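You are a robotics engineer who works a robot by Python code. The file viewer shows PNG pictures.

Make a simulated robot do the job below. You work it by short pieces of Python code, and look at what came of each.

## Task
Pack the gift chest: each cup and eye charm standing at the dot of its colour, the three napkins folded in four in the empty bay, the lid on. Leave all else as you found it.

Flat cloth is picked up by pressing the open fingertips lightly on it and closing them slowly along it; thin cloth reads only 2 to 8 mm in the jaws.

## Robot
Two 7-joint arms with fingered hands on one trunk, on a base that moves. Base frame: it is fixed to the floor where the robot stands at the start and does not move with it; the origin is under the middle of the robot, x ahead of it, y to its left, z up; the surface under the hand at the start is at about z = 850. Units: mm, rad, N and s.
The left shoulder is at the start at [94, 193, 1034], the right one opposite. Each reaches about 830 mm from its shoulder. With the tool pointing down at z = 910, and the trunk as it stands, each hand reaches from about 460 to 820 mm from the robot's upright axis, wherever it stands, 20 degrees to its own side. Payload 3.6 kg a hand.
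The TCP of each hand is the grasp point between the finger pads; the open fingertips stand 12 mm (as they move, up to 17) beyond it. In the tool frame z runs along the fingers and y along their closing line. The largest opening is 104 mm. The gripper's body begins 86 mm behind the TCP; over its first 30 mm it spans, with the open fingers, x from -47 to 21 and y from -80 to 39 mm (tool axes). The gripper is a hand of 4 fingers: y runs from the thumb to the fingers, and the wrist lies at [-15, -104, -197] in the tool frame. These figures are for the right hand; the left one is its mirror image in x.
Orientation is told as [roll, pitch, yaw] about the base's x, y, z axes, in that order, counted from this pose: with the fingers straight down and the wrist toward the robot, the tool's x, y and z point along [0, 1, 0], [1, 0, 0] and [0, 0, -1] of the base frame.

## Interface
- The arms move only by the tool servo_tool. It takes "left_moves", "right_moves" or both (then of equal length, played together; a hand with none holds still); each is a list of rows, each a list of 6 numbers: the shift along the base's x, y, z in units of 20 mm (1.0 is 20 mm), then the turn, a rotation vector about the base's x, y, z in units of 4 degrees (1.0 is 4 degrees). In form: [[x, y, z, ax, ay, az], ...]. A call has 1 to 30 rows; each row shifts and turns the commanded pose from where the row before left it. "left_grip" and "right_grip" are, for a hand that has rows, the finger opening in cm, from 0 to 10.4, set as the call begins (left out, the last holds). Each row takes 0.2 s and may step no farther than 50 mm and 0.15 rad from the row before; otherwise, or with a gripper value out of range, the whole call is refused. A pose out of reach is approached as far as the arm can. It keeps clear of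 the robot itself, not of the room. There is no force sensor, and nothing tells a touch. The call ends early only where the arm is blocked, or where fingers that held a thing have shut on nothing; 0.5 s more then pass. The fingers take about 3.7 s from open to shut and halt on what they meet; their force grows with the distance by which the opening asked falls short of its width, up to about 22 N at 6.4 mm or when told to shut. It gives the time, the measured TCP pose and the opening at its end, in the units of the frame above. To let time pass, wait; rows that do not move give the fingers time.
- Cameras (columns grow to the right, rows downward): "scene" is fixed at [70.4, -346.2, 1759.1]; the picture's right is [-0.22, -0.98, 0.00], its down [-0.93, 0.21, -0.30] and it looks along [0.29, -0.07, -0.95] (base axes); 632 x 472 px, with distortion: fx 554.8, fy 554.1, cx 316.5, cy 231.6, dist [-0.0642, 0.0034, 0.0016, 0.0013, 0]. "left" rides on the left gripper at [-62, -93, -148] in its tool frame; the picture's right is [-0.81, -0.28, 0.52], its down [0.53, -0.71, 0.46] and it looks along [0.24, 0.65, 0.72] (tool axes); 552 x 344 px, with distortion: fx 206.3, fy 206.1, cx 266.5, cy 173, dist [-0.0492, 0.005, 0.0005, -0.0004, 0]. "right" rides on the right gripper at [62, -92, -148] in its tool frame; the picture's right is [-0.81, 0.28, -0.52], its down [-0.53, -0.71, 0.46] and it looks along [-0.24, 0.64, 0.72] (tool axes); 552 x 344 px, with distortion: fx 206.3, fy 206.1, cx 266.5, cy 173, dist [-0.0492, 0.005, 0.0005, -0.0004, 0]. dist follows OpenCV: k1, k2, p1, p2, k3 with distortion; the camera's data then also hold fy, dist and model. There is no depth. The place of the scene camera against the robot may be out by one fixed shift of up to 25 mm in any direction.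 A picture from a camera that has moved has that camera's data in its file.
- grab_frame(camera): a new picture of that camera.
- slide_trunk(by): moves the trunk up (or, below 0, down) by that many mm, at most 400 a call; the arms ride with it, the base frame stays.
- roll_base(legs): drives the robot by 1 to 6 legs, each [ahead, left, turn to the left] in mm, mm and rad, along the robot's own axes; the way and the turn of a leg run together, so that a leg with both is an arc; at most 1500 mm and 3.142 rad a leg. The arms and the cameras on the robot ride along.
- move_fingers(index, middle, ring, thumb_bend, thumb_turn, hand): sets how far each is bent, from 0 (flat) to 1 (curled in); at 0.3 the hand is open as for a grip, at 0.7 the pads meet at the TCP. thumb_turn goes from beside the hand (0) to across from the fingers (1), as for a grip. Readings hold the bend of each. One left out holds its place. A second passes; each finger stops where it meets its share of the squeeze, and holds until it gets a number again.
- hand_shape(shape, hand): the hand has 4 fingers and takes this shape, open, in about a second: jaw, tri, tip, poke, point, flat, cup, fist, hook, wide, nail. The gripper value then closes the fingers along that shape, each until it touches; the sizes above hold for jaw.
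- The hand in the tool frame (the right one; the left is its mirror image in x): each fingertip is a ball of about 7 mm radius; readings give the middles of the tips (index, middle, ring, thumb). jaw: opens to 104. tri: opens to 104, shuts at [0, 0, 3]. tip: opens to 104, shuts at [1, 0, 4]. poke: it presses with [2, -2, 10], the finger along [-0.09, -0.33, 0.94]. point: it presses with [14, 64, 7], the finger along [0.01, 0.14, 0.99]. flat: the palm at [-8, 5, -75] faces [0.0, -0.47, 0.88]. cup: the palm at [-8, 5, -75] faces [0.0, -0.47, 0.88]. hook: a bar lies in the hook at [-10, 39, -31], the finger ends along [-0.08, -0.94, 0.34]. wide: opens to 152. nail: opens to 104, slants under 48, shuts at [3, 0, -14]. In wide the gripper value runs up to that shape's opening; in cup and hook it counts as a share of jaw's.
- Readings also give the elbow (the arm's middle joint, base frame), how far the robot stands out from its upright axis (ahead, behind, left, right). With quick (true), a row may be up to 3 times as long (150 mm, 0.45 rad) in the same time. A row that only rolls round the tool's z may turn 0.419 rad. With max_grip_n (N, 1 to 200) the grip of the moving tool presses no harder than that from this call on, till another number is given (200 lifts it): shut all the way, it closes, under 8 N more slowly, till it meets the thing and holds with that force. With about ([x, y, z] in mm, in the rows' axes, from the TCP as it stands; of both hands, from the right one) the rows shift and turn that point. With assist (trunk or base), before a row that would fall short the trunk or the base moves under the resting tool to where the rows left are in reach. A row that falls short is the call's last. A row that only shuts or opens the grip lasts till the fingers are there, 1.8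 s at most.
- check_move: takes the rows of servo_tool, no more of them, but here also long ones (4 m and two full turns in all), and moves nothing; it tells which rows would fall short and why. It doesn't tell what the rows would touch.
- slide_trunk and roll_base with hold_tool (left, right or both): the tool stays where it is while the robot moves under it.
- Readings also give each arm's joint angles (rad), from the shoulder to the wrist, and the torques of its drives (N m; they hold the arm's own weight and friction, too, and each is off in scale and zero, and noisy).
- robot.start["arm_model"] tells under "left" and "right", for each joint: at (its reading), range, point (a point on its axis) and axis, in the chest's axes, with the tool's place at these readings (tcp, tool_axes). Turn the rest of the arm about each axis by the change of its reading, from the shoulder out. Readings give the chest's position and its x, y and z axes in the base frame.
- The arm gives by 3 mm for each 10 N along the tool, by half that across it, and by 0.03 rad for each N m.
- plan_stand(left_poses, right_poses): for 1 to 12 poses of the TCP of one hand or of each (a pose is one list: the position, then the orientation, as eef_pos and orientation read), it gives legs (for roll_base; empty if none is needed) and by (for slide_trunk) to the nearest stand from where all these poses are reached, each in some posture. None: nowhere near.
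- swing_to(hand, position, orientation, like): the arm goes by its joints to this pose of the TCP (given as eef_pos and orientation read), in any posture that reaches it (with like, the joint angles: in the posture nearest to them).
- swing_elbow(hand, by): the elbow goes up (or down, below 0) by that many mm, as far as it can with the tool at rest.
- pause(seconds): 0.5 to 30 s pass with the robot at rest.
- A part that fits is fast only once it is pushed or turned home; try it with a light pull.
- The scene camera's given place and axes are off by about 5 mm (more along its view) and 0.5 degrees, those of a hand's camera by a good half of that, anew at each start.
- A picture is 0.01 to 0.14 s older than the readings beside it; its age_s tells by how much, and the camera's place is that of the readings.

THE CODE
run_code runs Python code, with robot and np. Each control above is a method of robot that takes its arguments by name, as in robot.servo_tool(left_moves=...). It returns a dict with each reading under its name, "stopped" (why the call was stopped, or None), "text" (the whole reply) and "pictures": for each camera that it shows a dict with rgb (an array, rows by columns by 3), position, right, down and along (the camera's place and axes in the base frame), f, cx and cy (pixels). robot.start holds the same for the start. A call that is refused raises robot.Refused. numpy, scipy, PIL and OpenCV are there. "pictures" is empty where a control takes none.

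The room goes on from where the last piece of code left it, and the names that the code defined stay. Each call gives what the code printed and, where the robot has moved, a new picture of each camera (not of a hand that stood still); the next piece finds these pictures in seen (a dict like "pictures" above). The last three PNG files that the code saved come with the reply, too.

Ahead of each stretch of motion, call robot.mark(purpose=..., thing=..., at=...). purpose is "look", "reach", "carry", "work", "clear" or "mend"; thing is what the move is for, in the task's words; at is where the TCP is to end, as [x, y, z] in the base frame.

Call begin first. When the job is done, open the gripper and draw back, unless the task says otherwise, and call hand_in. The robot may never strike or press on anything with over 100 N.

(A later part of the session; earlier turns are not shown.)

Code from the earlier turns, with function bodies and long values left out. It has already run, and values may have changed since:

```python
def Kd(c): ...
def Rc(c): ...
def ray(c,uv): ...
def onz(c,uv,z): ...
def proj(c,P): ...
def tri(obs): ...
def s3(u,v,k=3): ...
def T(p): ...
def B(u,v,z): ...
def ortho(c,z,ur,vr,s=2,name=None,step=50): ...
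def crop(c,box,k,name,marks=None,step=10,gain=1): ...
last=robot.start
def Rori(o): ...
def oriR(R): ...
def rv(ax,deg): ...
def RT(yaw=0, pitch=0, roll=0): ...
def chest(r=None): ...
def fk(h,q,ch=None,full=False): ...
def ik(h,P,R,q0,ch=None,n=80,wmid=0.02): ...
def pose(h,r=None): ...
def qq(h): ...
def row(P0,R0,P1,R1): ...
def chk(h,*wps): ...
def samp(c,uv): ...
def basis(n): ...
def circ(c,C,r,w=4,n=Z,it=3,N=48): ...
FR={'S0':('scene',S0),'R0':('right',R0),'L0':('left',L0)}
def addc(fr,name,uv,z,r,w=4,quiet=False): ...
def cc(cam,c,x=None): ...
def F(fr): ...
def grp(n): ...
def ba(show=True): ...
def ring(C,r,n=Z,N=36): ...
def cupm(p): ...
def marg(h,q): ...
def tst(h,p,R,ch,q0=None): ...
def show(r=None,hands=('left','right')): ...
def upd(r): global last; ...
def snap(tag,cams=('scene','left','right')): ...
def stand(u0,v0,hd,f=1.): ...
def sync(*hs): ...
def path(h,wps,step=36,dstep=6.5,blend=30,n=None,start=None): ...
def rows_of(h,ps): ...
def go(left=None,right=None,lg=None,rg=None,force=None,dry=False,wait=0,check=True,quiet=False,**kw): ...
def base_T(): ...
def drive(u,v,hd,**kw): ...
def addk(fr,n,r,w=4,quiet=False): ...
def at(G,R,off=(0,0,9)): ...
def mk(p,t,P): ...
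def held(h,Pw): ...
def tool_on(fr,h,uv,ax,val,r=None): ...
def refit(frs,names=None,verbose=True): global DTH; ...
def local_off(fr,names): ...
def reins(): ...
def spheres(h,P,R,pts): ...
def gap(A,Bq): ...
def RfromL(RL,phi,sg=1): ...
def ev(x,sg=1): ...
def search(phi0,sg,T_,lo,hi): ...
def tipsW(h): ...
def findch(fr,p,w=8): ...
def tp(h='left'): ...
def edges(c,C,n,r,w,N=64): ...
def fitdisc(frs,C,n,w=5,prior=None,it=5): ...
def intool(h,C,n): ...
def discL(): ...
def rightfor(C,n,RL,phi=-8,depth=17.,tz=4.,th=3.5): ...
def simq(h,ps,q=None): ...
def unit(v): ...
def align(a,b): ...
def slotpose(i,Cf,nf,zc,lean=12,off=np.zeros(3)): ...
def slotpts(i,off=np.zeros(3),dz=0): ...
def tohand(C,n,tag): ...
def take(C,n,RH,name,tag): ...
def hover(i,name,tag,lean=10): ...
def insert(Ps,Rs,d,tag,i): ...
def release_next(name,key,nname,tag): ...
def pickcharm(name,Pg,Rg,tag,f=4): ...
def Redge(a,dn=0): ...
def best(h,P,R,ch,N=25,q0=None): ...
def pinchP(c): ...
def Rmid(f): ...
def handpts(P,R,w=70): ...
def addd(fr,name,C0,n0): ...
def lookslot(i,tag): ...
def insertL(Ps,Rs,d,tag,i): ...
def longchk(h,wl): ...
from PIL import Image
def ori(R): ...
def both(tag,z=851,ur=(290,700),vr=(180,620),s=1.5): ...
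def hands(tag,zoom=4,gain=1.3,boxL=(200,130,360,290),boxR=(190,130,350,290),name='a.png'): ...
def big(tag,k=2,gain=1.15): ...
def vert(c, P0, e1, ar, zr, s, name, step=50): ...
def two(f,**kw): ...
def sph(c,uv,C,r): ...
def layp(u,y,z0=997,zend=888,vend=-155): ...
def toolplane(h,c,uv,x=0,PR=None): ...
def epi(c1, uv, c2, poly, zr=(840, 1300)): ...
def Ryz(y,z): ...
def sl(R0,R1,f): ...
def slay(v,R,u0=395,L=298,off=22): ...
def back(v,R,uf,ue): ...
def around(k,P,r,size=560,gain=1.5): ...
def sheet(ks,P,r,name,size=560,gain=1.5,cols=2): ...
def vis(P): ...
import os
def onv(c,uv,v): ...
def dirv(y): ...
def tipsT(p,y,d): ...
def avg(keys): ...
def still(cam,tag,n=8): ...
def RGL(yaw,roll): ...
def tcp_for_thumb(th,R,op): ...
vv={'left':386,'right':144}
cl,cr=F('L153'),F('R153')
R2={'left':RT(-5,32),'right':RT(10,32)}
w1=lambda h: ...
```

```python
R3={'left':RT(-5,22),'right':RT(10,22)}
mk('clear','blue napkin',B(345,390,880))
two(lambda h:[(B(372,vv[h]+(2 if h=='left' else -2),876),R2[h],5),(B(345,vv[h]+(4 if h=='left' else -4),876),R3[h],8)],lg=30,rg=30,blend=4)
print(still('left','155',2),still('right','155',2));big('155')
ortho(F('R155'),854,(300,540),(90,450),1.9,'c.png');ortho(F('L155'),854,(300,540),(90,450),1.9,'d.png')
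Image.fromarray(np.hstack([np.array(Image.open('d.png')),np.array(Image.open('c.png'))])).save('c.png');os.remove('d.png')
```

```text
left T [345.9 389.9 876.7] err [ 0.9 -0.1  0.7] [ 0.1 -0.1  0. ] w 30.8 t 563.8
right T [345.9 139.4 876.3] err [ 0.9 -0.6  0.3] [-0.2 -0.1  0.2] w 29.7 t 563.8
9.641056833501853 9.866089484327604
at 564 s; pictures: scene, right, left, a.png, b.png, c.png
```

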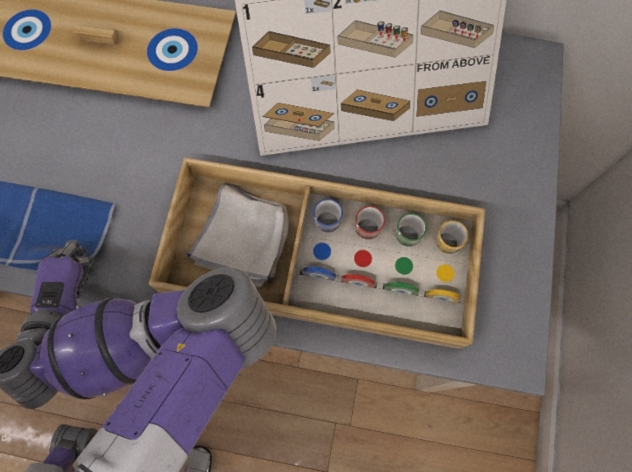

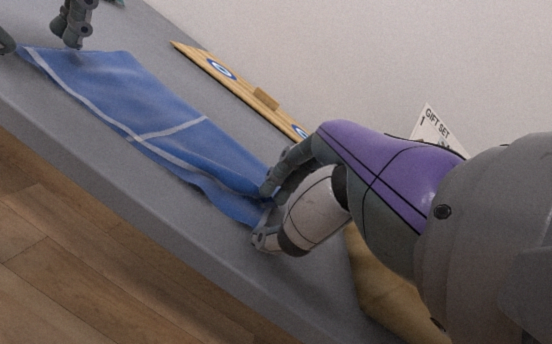

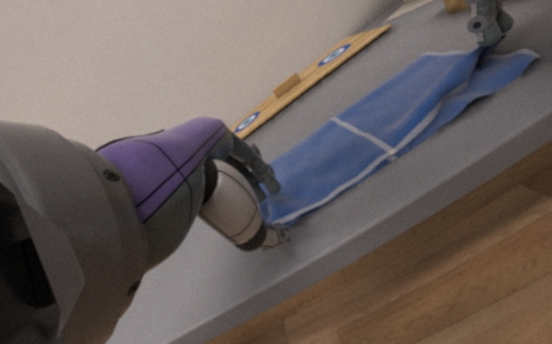

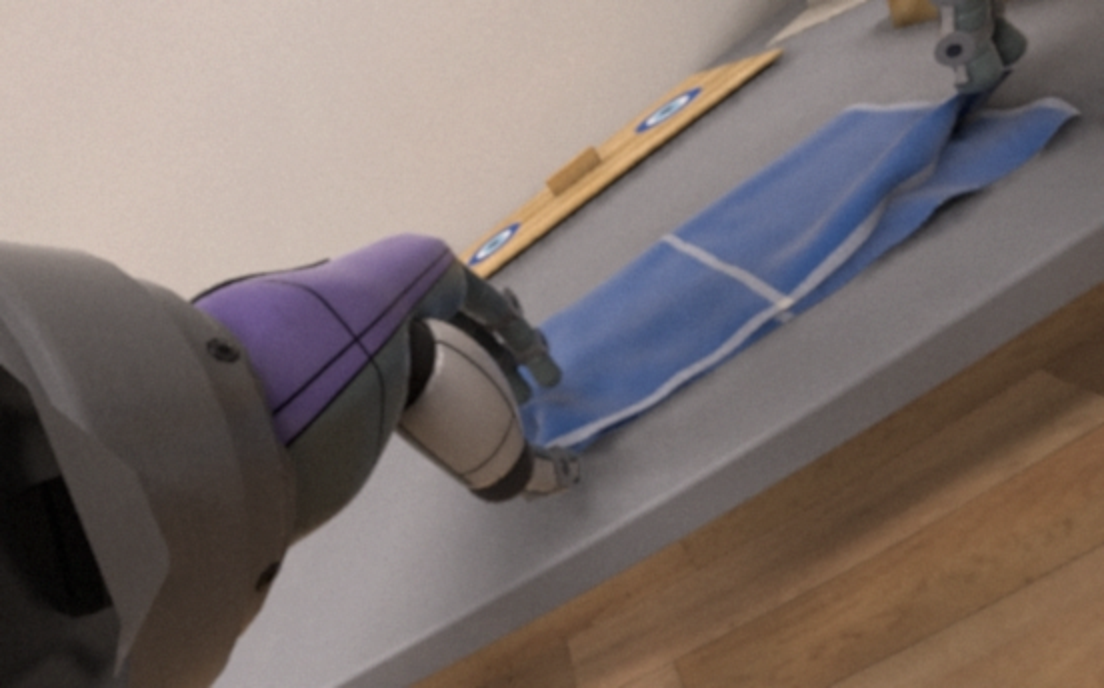

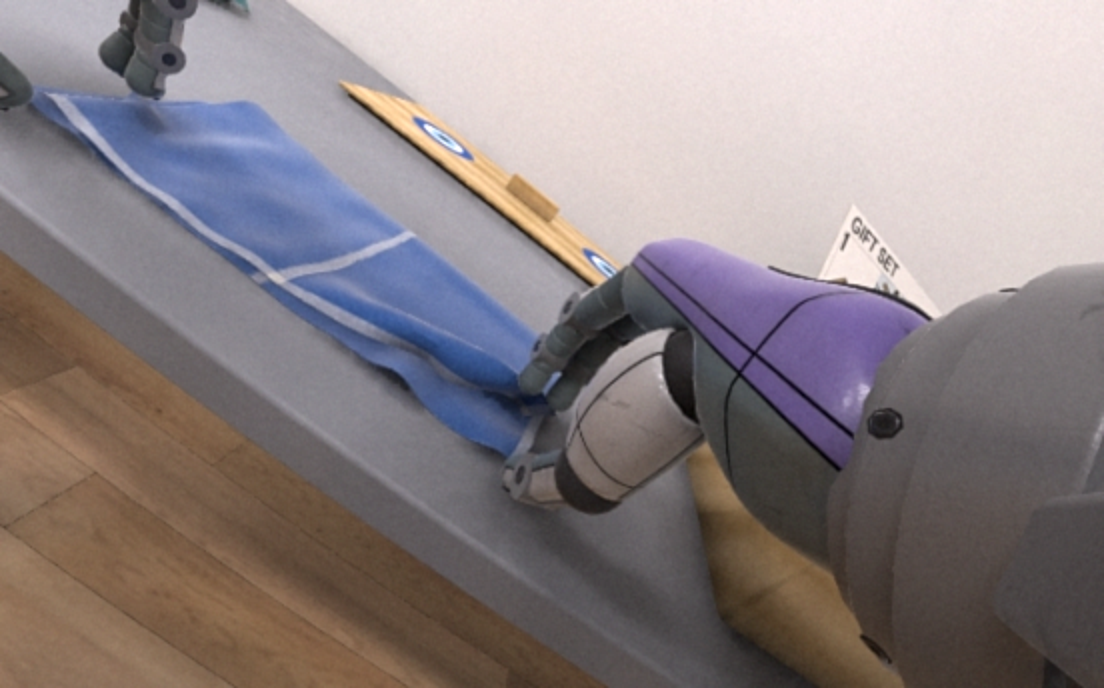

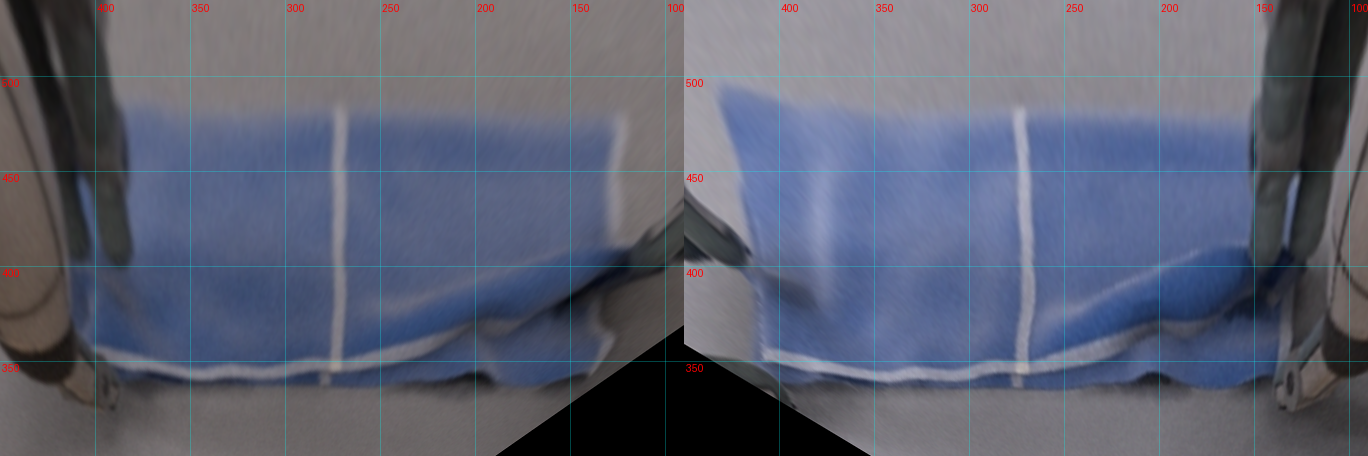

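```python
print(still('left','155',6),still('right','155',6))
crop(FR['L155'][1],(420,20,550,140),8,'a.png',step=10,gain=1.7)
crop(FR['R155'][1],(180,150,310,260),8,'b.png',step=10,gain=1.5)
P,R=pose('right');print([T(P+R@np.array(t)).round() for t in last['right_fingertips']])
```

```text
3.620874031468081 3.6270400861278103
[array([366., 152., 882.]), array([368., 135., 881.]), array([323., 110., 926.]), array([327., 136., 865.])]
at 564 s; pictures: a.png, b.png
```

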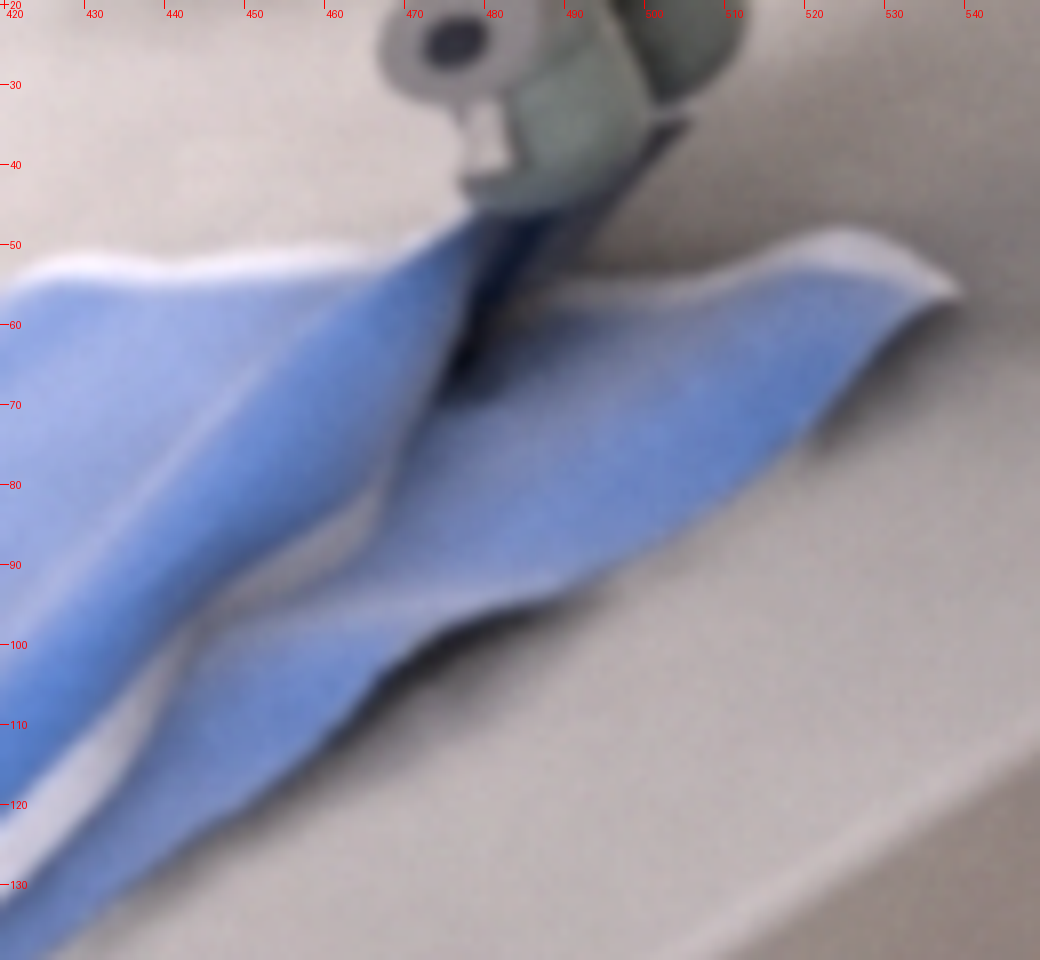

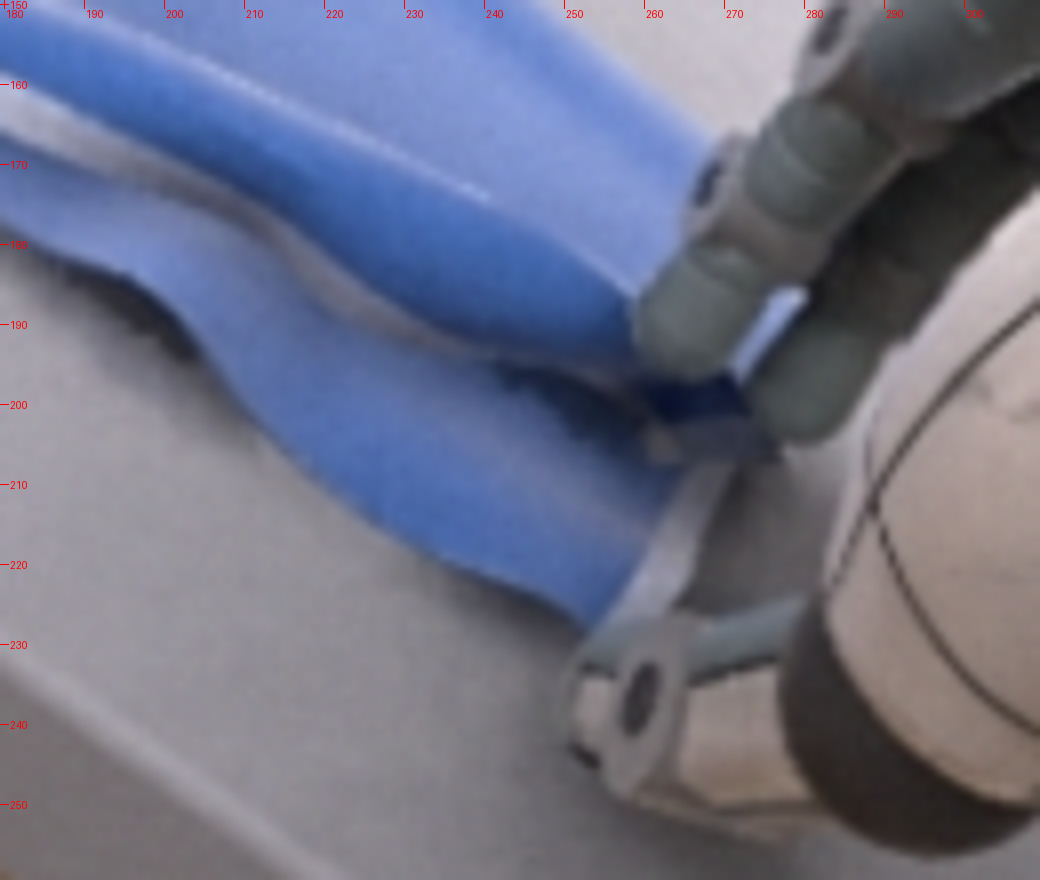

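```python
mk('reach','blue napkin',B(364,273,895))
wl=[(B(345,390,905),RT(-12,18),18),(B(355,335,925),RT(-55,5)),(B(364,275,897),RT(-90),22)]
wr=[(B(345,139,908),RT(15,18),18),(B(440,170,930),RT(55,5)),(B(468,268,905),RT(88),26)]
go(left=wl,right=wr,dry=True)
go(left=wl,right=wr,lg=56,rg=56,blend=18)
print(still('left','156',2),still('right','156',2));big('156')
ortho(F('R156'),854,(300,540),(90,450),1.9,'c.png');ortho(F('L156'),854,(300,540),(90,450),1.9,'d.png')
Image.fromarray(np.hstack([np.array(Image.open('d.png')),np.array(Image.open('c.png'))])).save('c.png');os.remove('d.png')
```

```text
16 rows: every row is in reach
left fingertips at the last pose, as now bent (base frame): [[427.0, 91.0, 893.0], [443.0, 83.0, 894.0], [470.0, 104.0, 952.0], [453.0, 129.0, 895.0]]
right fingertips at the last pose, as now bent (base frame): [[538.0, 84.0, 901.0], [554.0, 76.0, 901.0], [556.0, 43.0, 961.0], [527.0, 39.0, 902.0]]
left T [364.6 275.  897.7] err [0.6 0.  0.7] [ 0.1 -0.   0.1] w 54.5 t 567.5
right T [467.9 267.9 905.1] err [-0.1 -0.1  0.1] [ 0.3  0.  -0.1] w 55.2 t 567.5
4.175276127682283 5.935449668576564
at 567 s; pictures: scene, right, left, a.png, b.png, c.png
```

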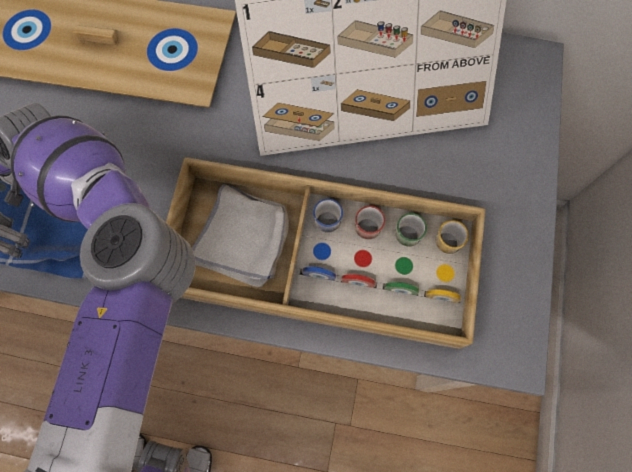

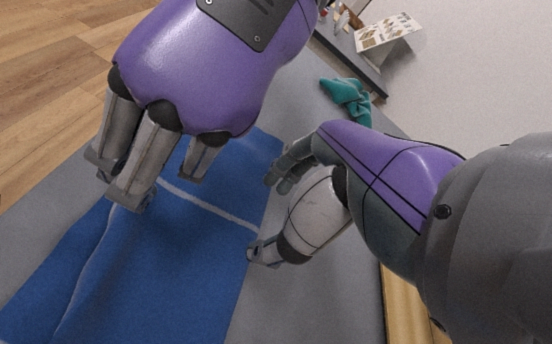

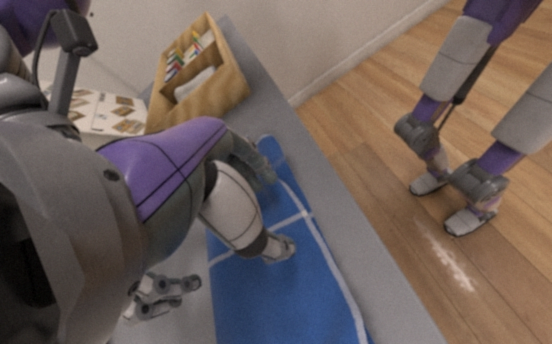

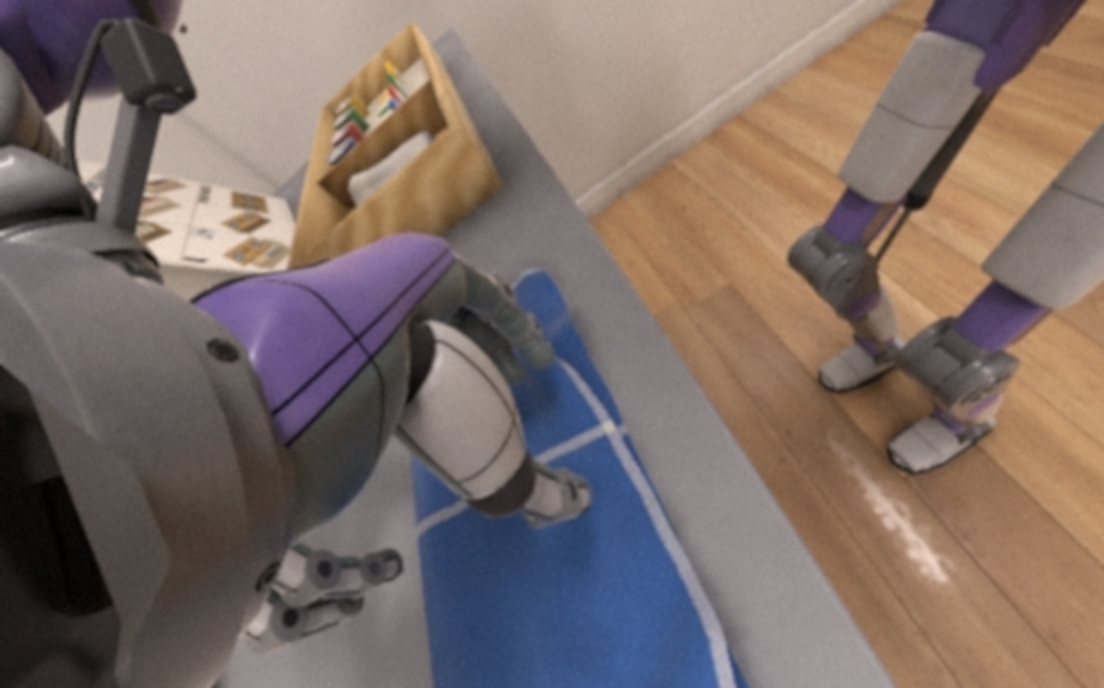

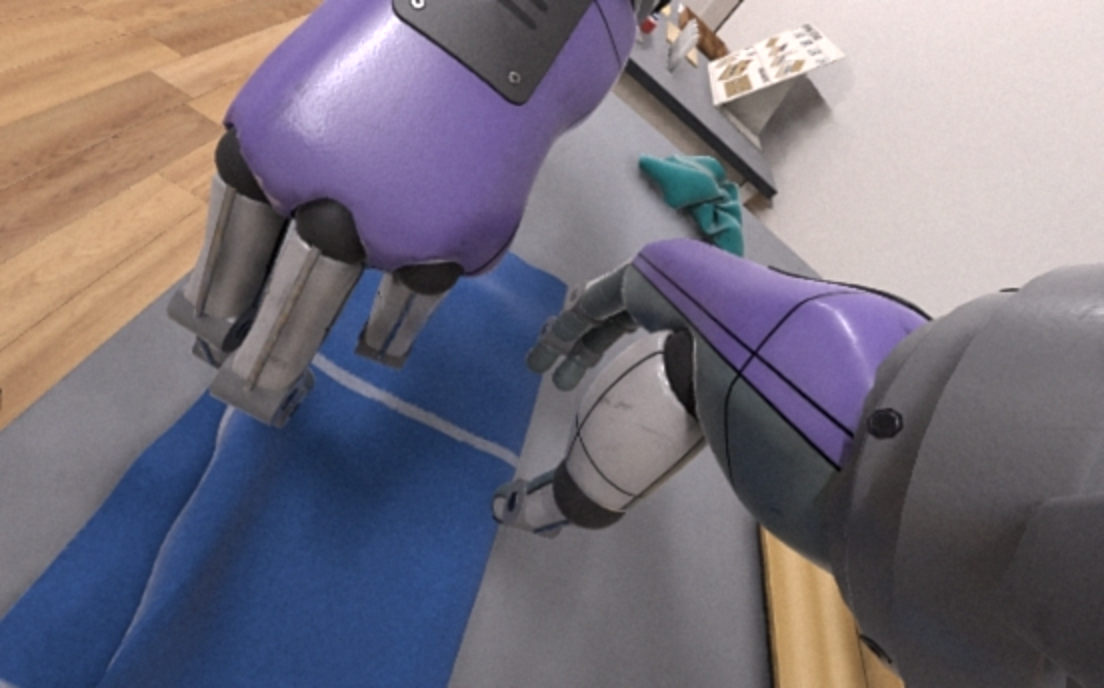

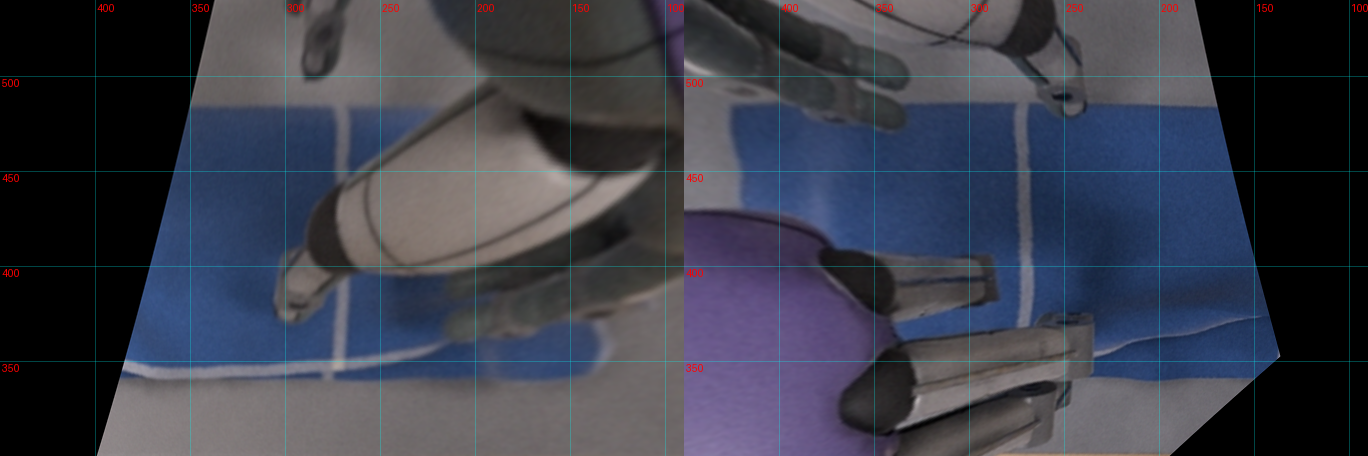

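```python
mk('reach','blue napkin',B(365,273,859.5))
go(left=[(B(365,273,875),RT(-90),14),(B(365,273,859.5),RT(-90),9)],right=[(B(467,272,877),RT(89),14),(B(467,272,859.5),RT(89),9)],blend=6)
mk('work','blue napkin',B(365,273,880))
go(left=[],right=[],lg=0,rg=0,force=18,wait=10)
print(last['left_fingertips'],last['right_fingertips'])
still('left','157',4);still('right','157',3)
crop(FR['L157'][1],(230,130,350,290),6,'a.png',step=10,gain=1.7)
crop(FR['R157'][1],(0,80,290,344),4,'b.png',step=20,gain=1.3)
```

```text
left T [365.8 272.3 862.4] err [ 0.8 -0.7  2.9] [-0.2 -0.1  0.1] w 54.7 t 569.2
right T [467.4 272.3 862.1] err [0.4 0.3 2.6] [0.2 0.1 0. ] w 55.7 t 569.2
left T [366.7 271.8 863.5] err [ 1.7 -1.2  4. ] [-0.1 -0.3  0.2] w 0.0 t 574.2
right T [467.7 272.6 862.6] err [0.7 0.6 3.1] [ 0.1 -0.2  0. ] w 0.0 t 574.2
[[-9.8, 5.0, 4.0], [6.2, 5.5, 4.3], [25.0, -3.4, -66.1], [-0.6, -10.3, 2.6]] [[8.7, 2.3, 3.8], [-8.0, 2.9, 4.4], [-25.1, -4.9, -66.3], [-0.2, -10.7, 2.4]]
at 574 s; pictures: scene, right, left, a.png, b.png
```

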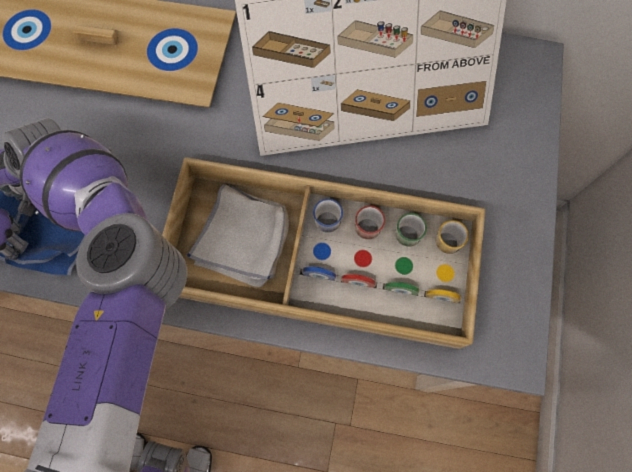

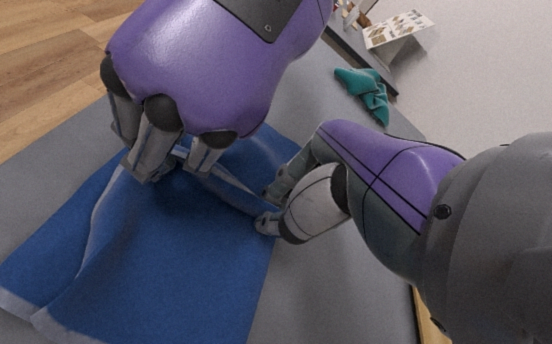

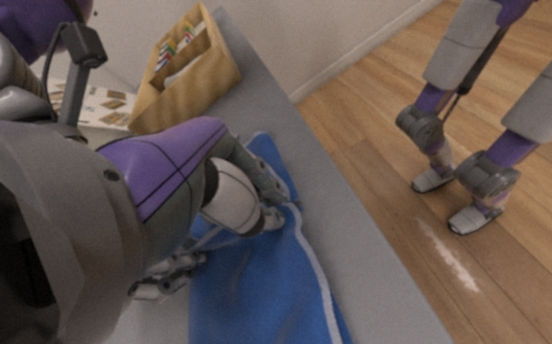

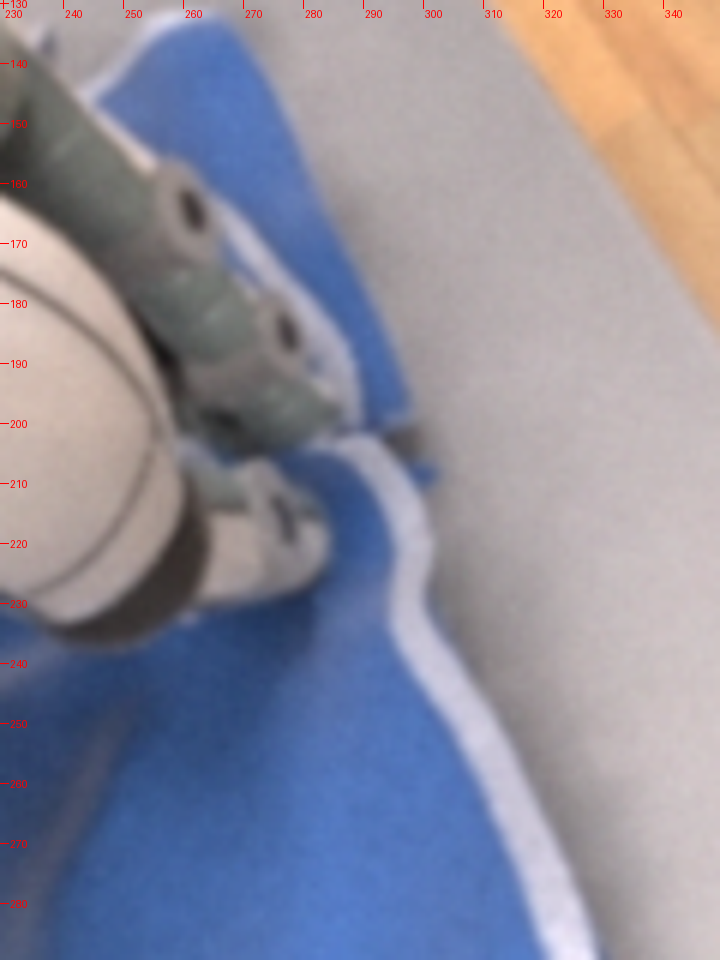

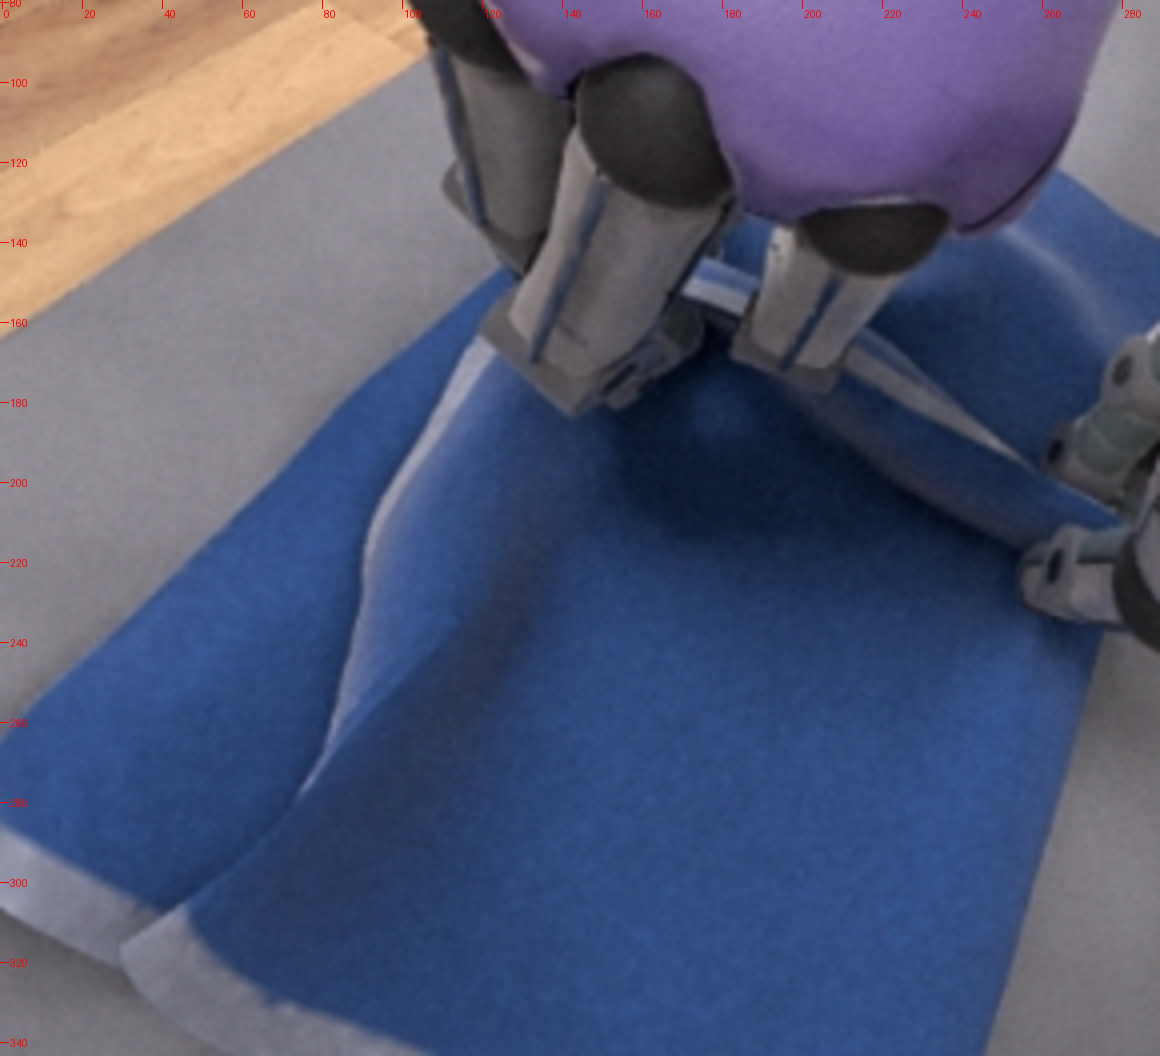

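```python
mk('carry','blue napkin',B(365,273,900))
go(left=[(B(366,273,900),RT(-90),10)],right=[(B(467,272,900),RT(89),10)])
print(last['left_fingertips'],last['right_fingertips'])
still('left','158',4);still('right','158',3)
crop(FR['L158'][1],(230,130,370,330),5,'a.png',step=10,gain=1.7)
crop(FR['R158'][1],(0,80,290,344),4,'b.png',step=20,gain=1.3)
```

```text
left T [367.2 273.  900.7] err [ 1.2 -0.   0.7] [ 0.1 -0.   0.1] w 0.0 t 575.9
right T [467.3 271.5 900. ] err [ 0.3 -0.5  0. ] [0. 0. 0.] w 0.0 t 575.9
[[-9.8, 5.0, 4.0], [5.4, 4.8, 5.5], [25.0, -3.4, -66.1], [-0.6, -10.3, 2.6]] [[8.7, 2.3, 3.8], [-8.1, 2.9, 6.0], [-25.1, -4.9, -66.3], [-0.2, -10.7, 2.4]]
at 576 s; pictures: scene, right, left, a.png, b.png
```

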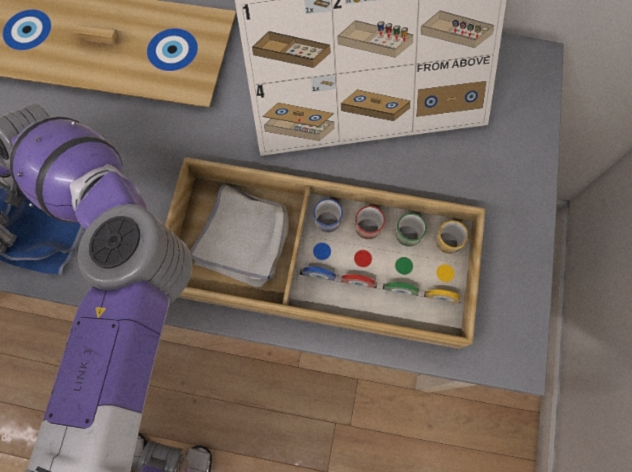

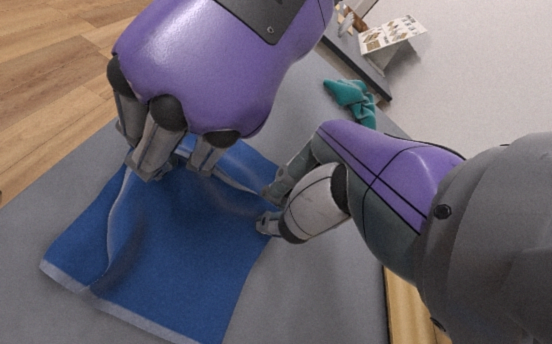

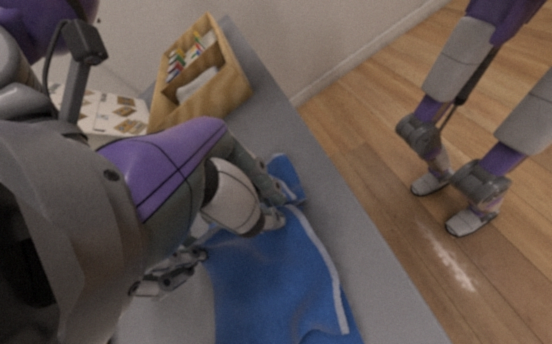

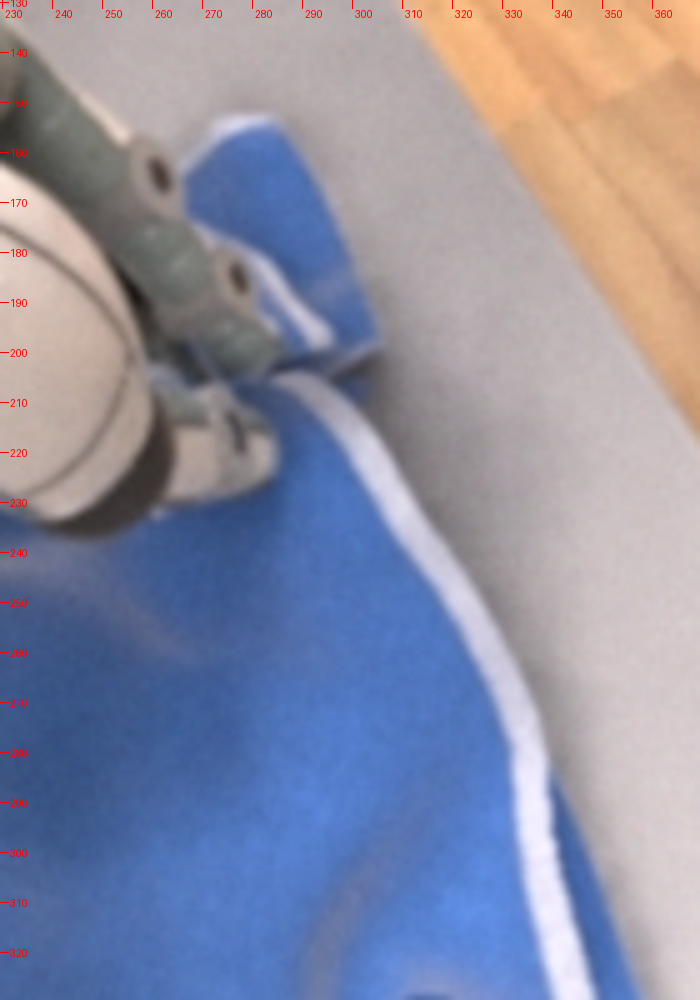

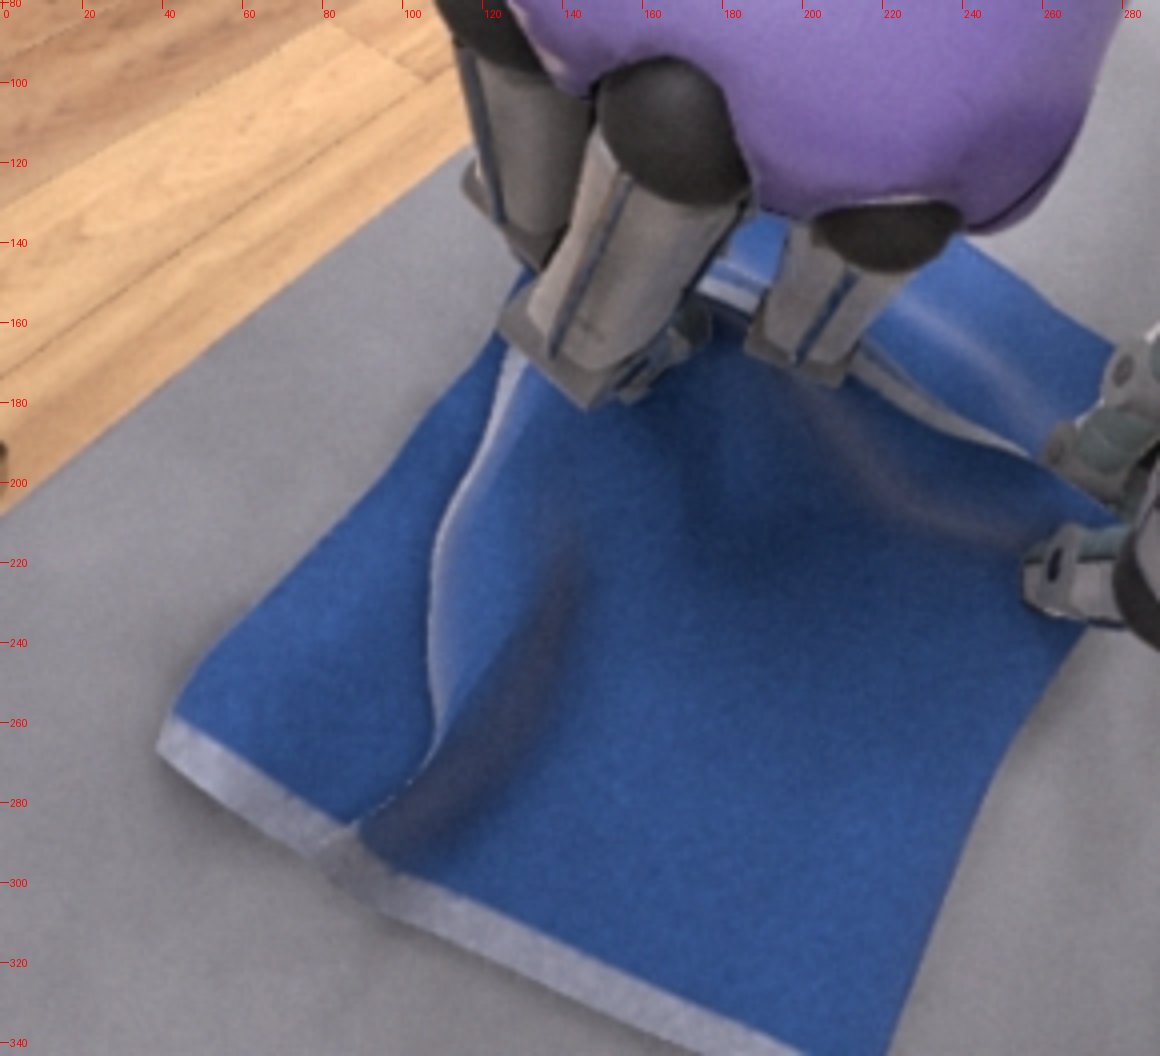

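```python
mk('carry','blue napkin',B(404,200,1012))
go(left=[(B(375,270,985),RT(-90),18),(B(404,200,1012),RT(-88),18)],right=[(B(476,269,985),RT(89),18),(B(505,200,1012),RT(88),18)],blend=18,wait=2)
print(last['left_fingertips'],last['right_fingertips'])
still('left','159',4);still('right','159',4);snap('159',('scene',))
crop(FR['L159'][1],(200,150,380,344),5,'a.png',step=10,gain=1.7)
crop(FR['R159'][1],(60,100,300,344),4,'b.png',step=20,gain=1.4)
```

```text
left T [ 404.9  200.1 1012.6] err [0.9 0.1 0.6] [-0.1  0.3 -0.1] w 0.0 t 578.8
right T [ 505.3  199.7 1011.6] err [ 0.3 -0.3 -0.4] [ 0.1 -0.   0. ] w 0.0 t 578.8
[[-9.8, 5.0, 4.0], [5.4, 4.8, 5.5], [25.0, -3.4, -66.1], [-0.6, -10.3, 2.6]] [[8.7, 2.3, 3.8], [-8.1, 2.9, 6.0], [-25.1, -4.9, -66.3], [-0.2, -10.7, 2.4]]
at 579 s; pictures: scene, right, left, a.png, b.png
```

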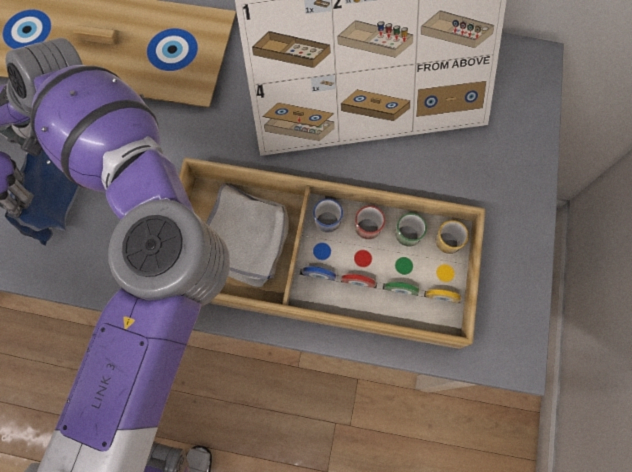

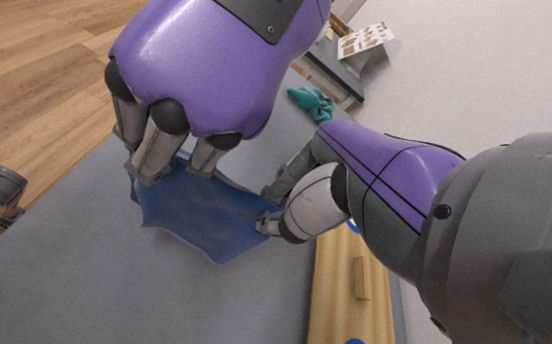

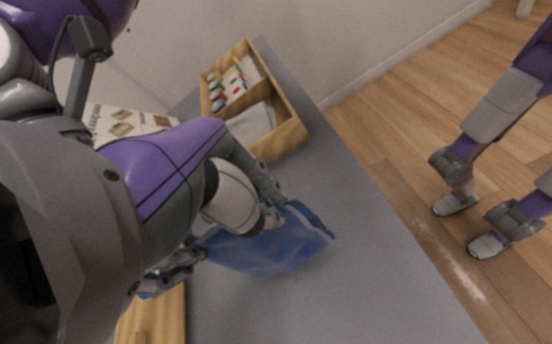

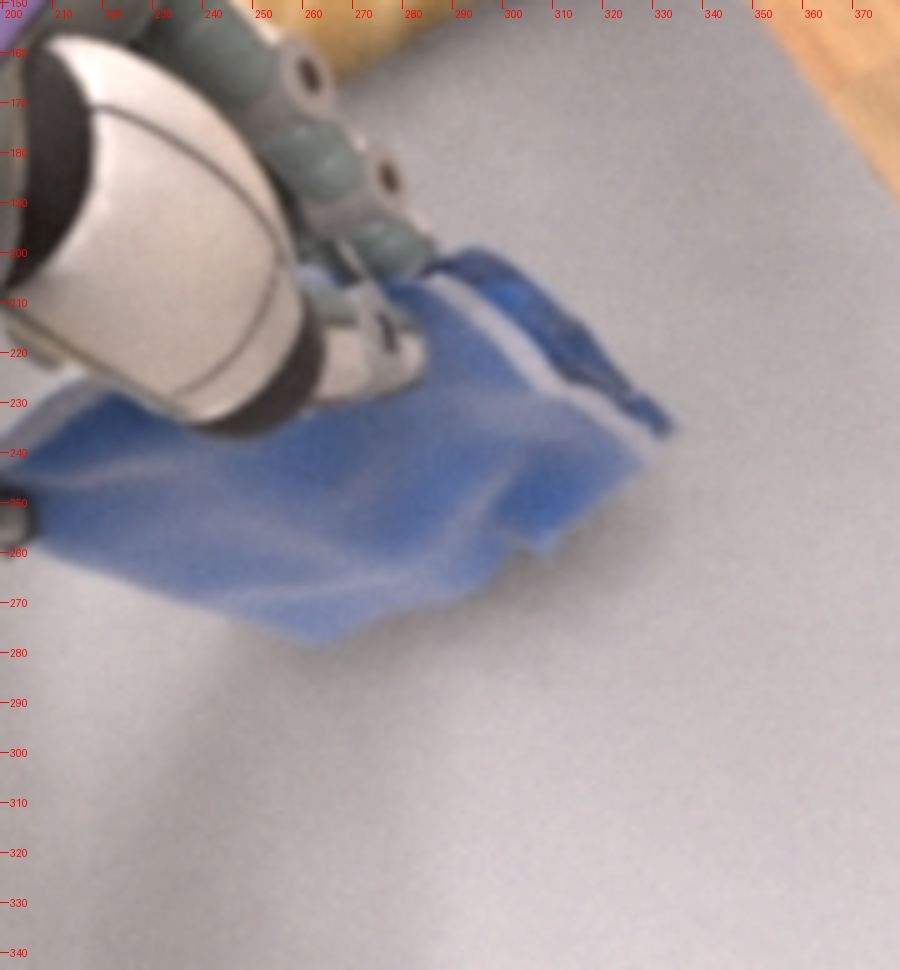

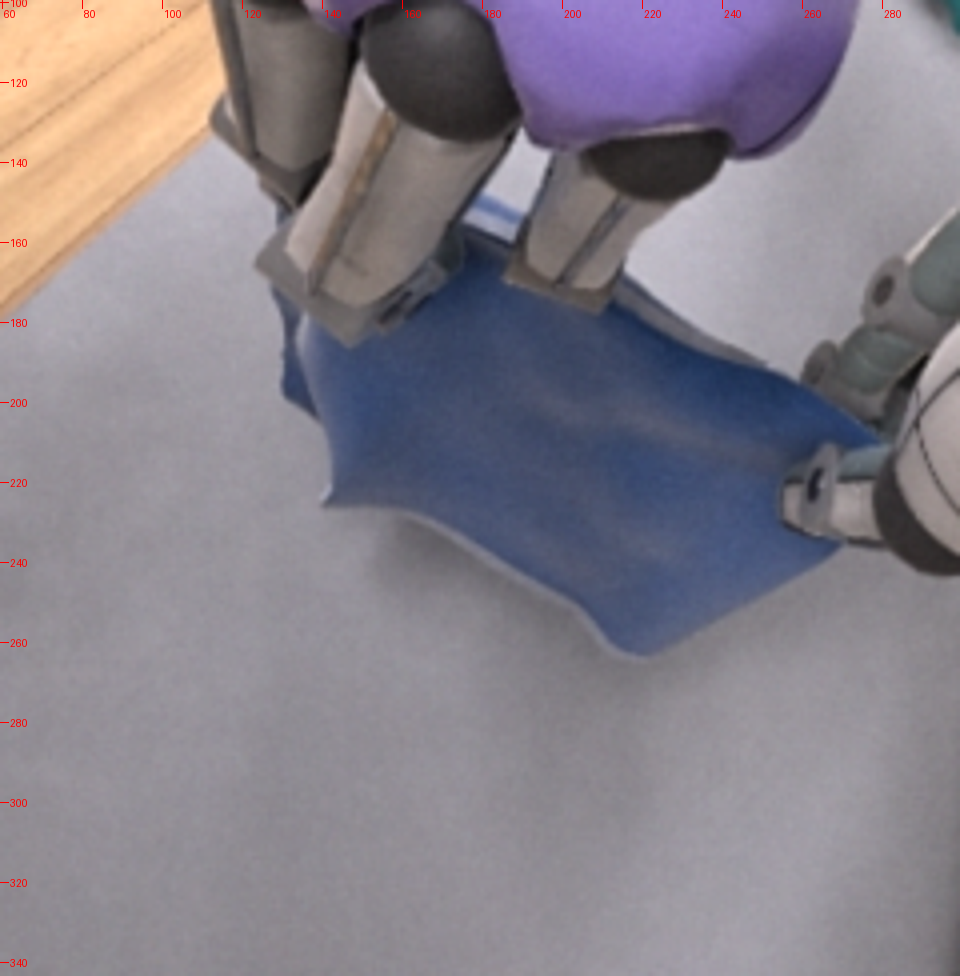

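```python
wl=[(B(408,110,1008),RT(-88),24)]+layp(410,-88,zend=897,vend=-140)[1:]
wr=[(B(509,110,1008),RT(88),24)]+layp(511,88,zend=897,vend=-140)[1:]
go(left=wl,right=wr,blend=15,dry=True)
mk('carry','blue napkin',B(410,-140,897))
go(left=wl,right=wr,blend=15)
still('left','160',3);still('right','160',3);big('160')
```

```text
23 rows: every row is in reach
left fingertips at the last pose, as now bent (base frame): [[311.0, -292.0, 893.0], [325.0, -298.0, 892.0], [346.0, -297.0, 963.0], [325.0, -282.0, 894.0]]
right fingertips at the last pose, as now bent (base frame): [[408.0, -325.0, 893.0], [423.0, -332.0, 892.0], [434.0, -347.0, 963.0], [409.0, -342.0, 894.0]]
left T [ 410.8 -140.2  897.2] err [ 0.8 -0.2  0.2] [-0.1  0.3 -0.1] w 0.0 t 584.2
right T [ 511.9 -140.   896.3] err [ 0.9 -0.  -0.7] [ 0.1 -0.   0. ] w 0.0 t 584.2
at 584 s; pictures: scene, right, left, a.png, b.png
```

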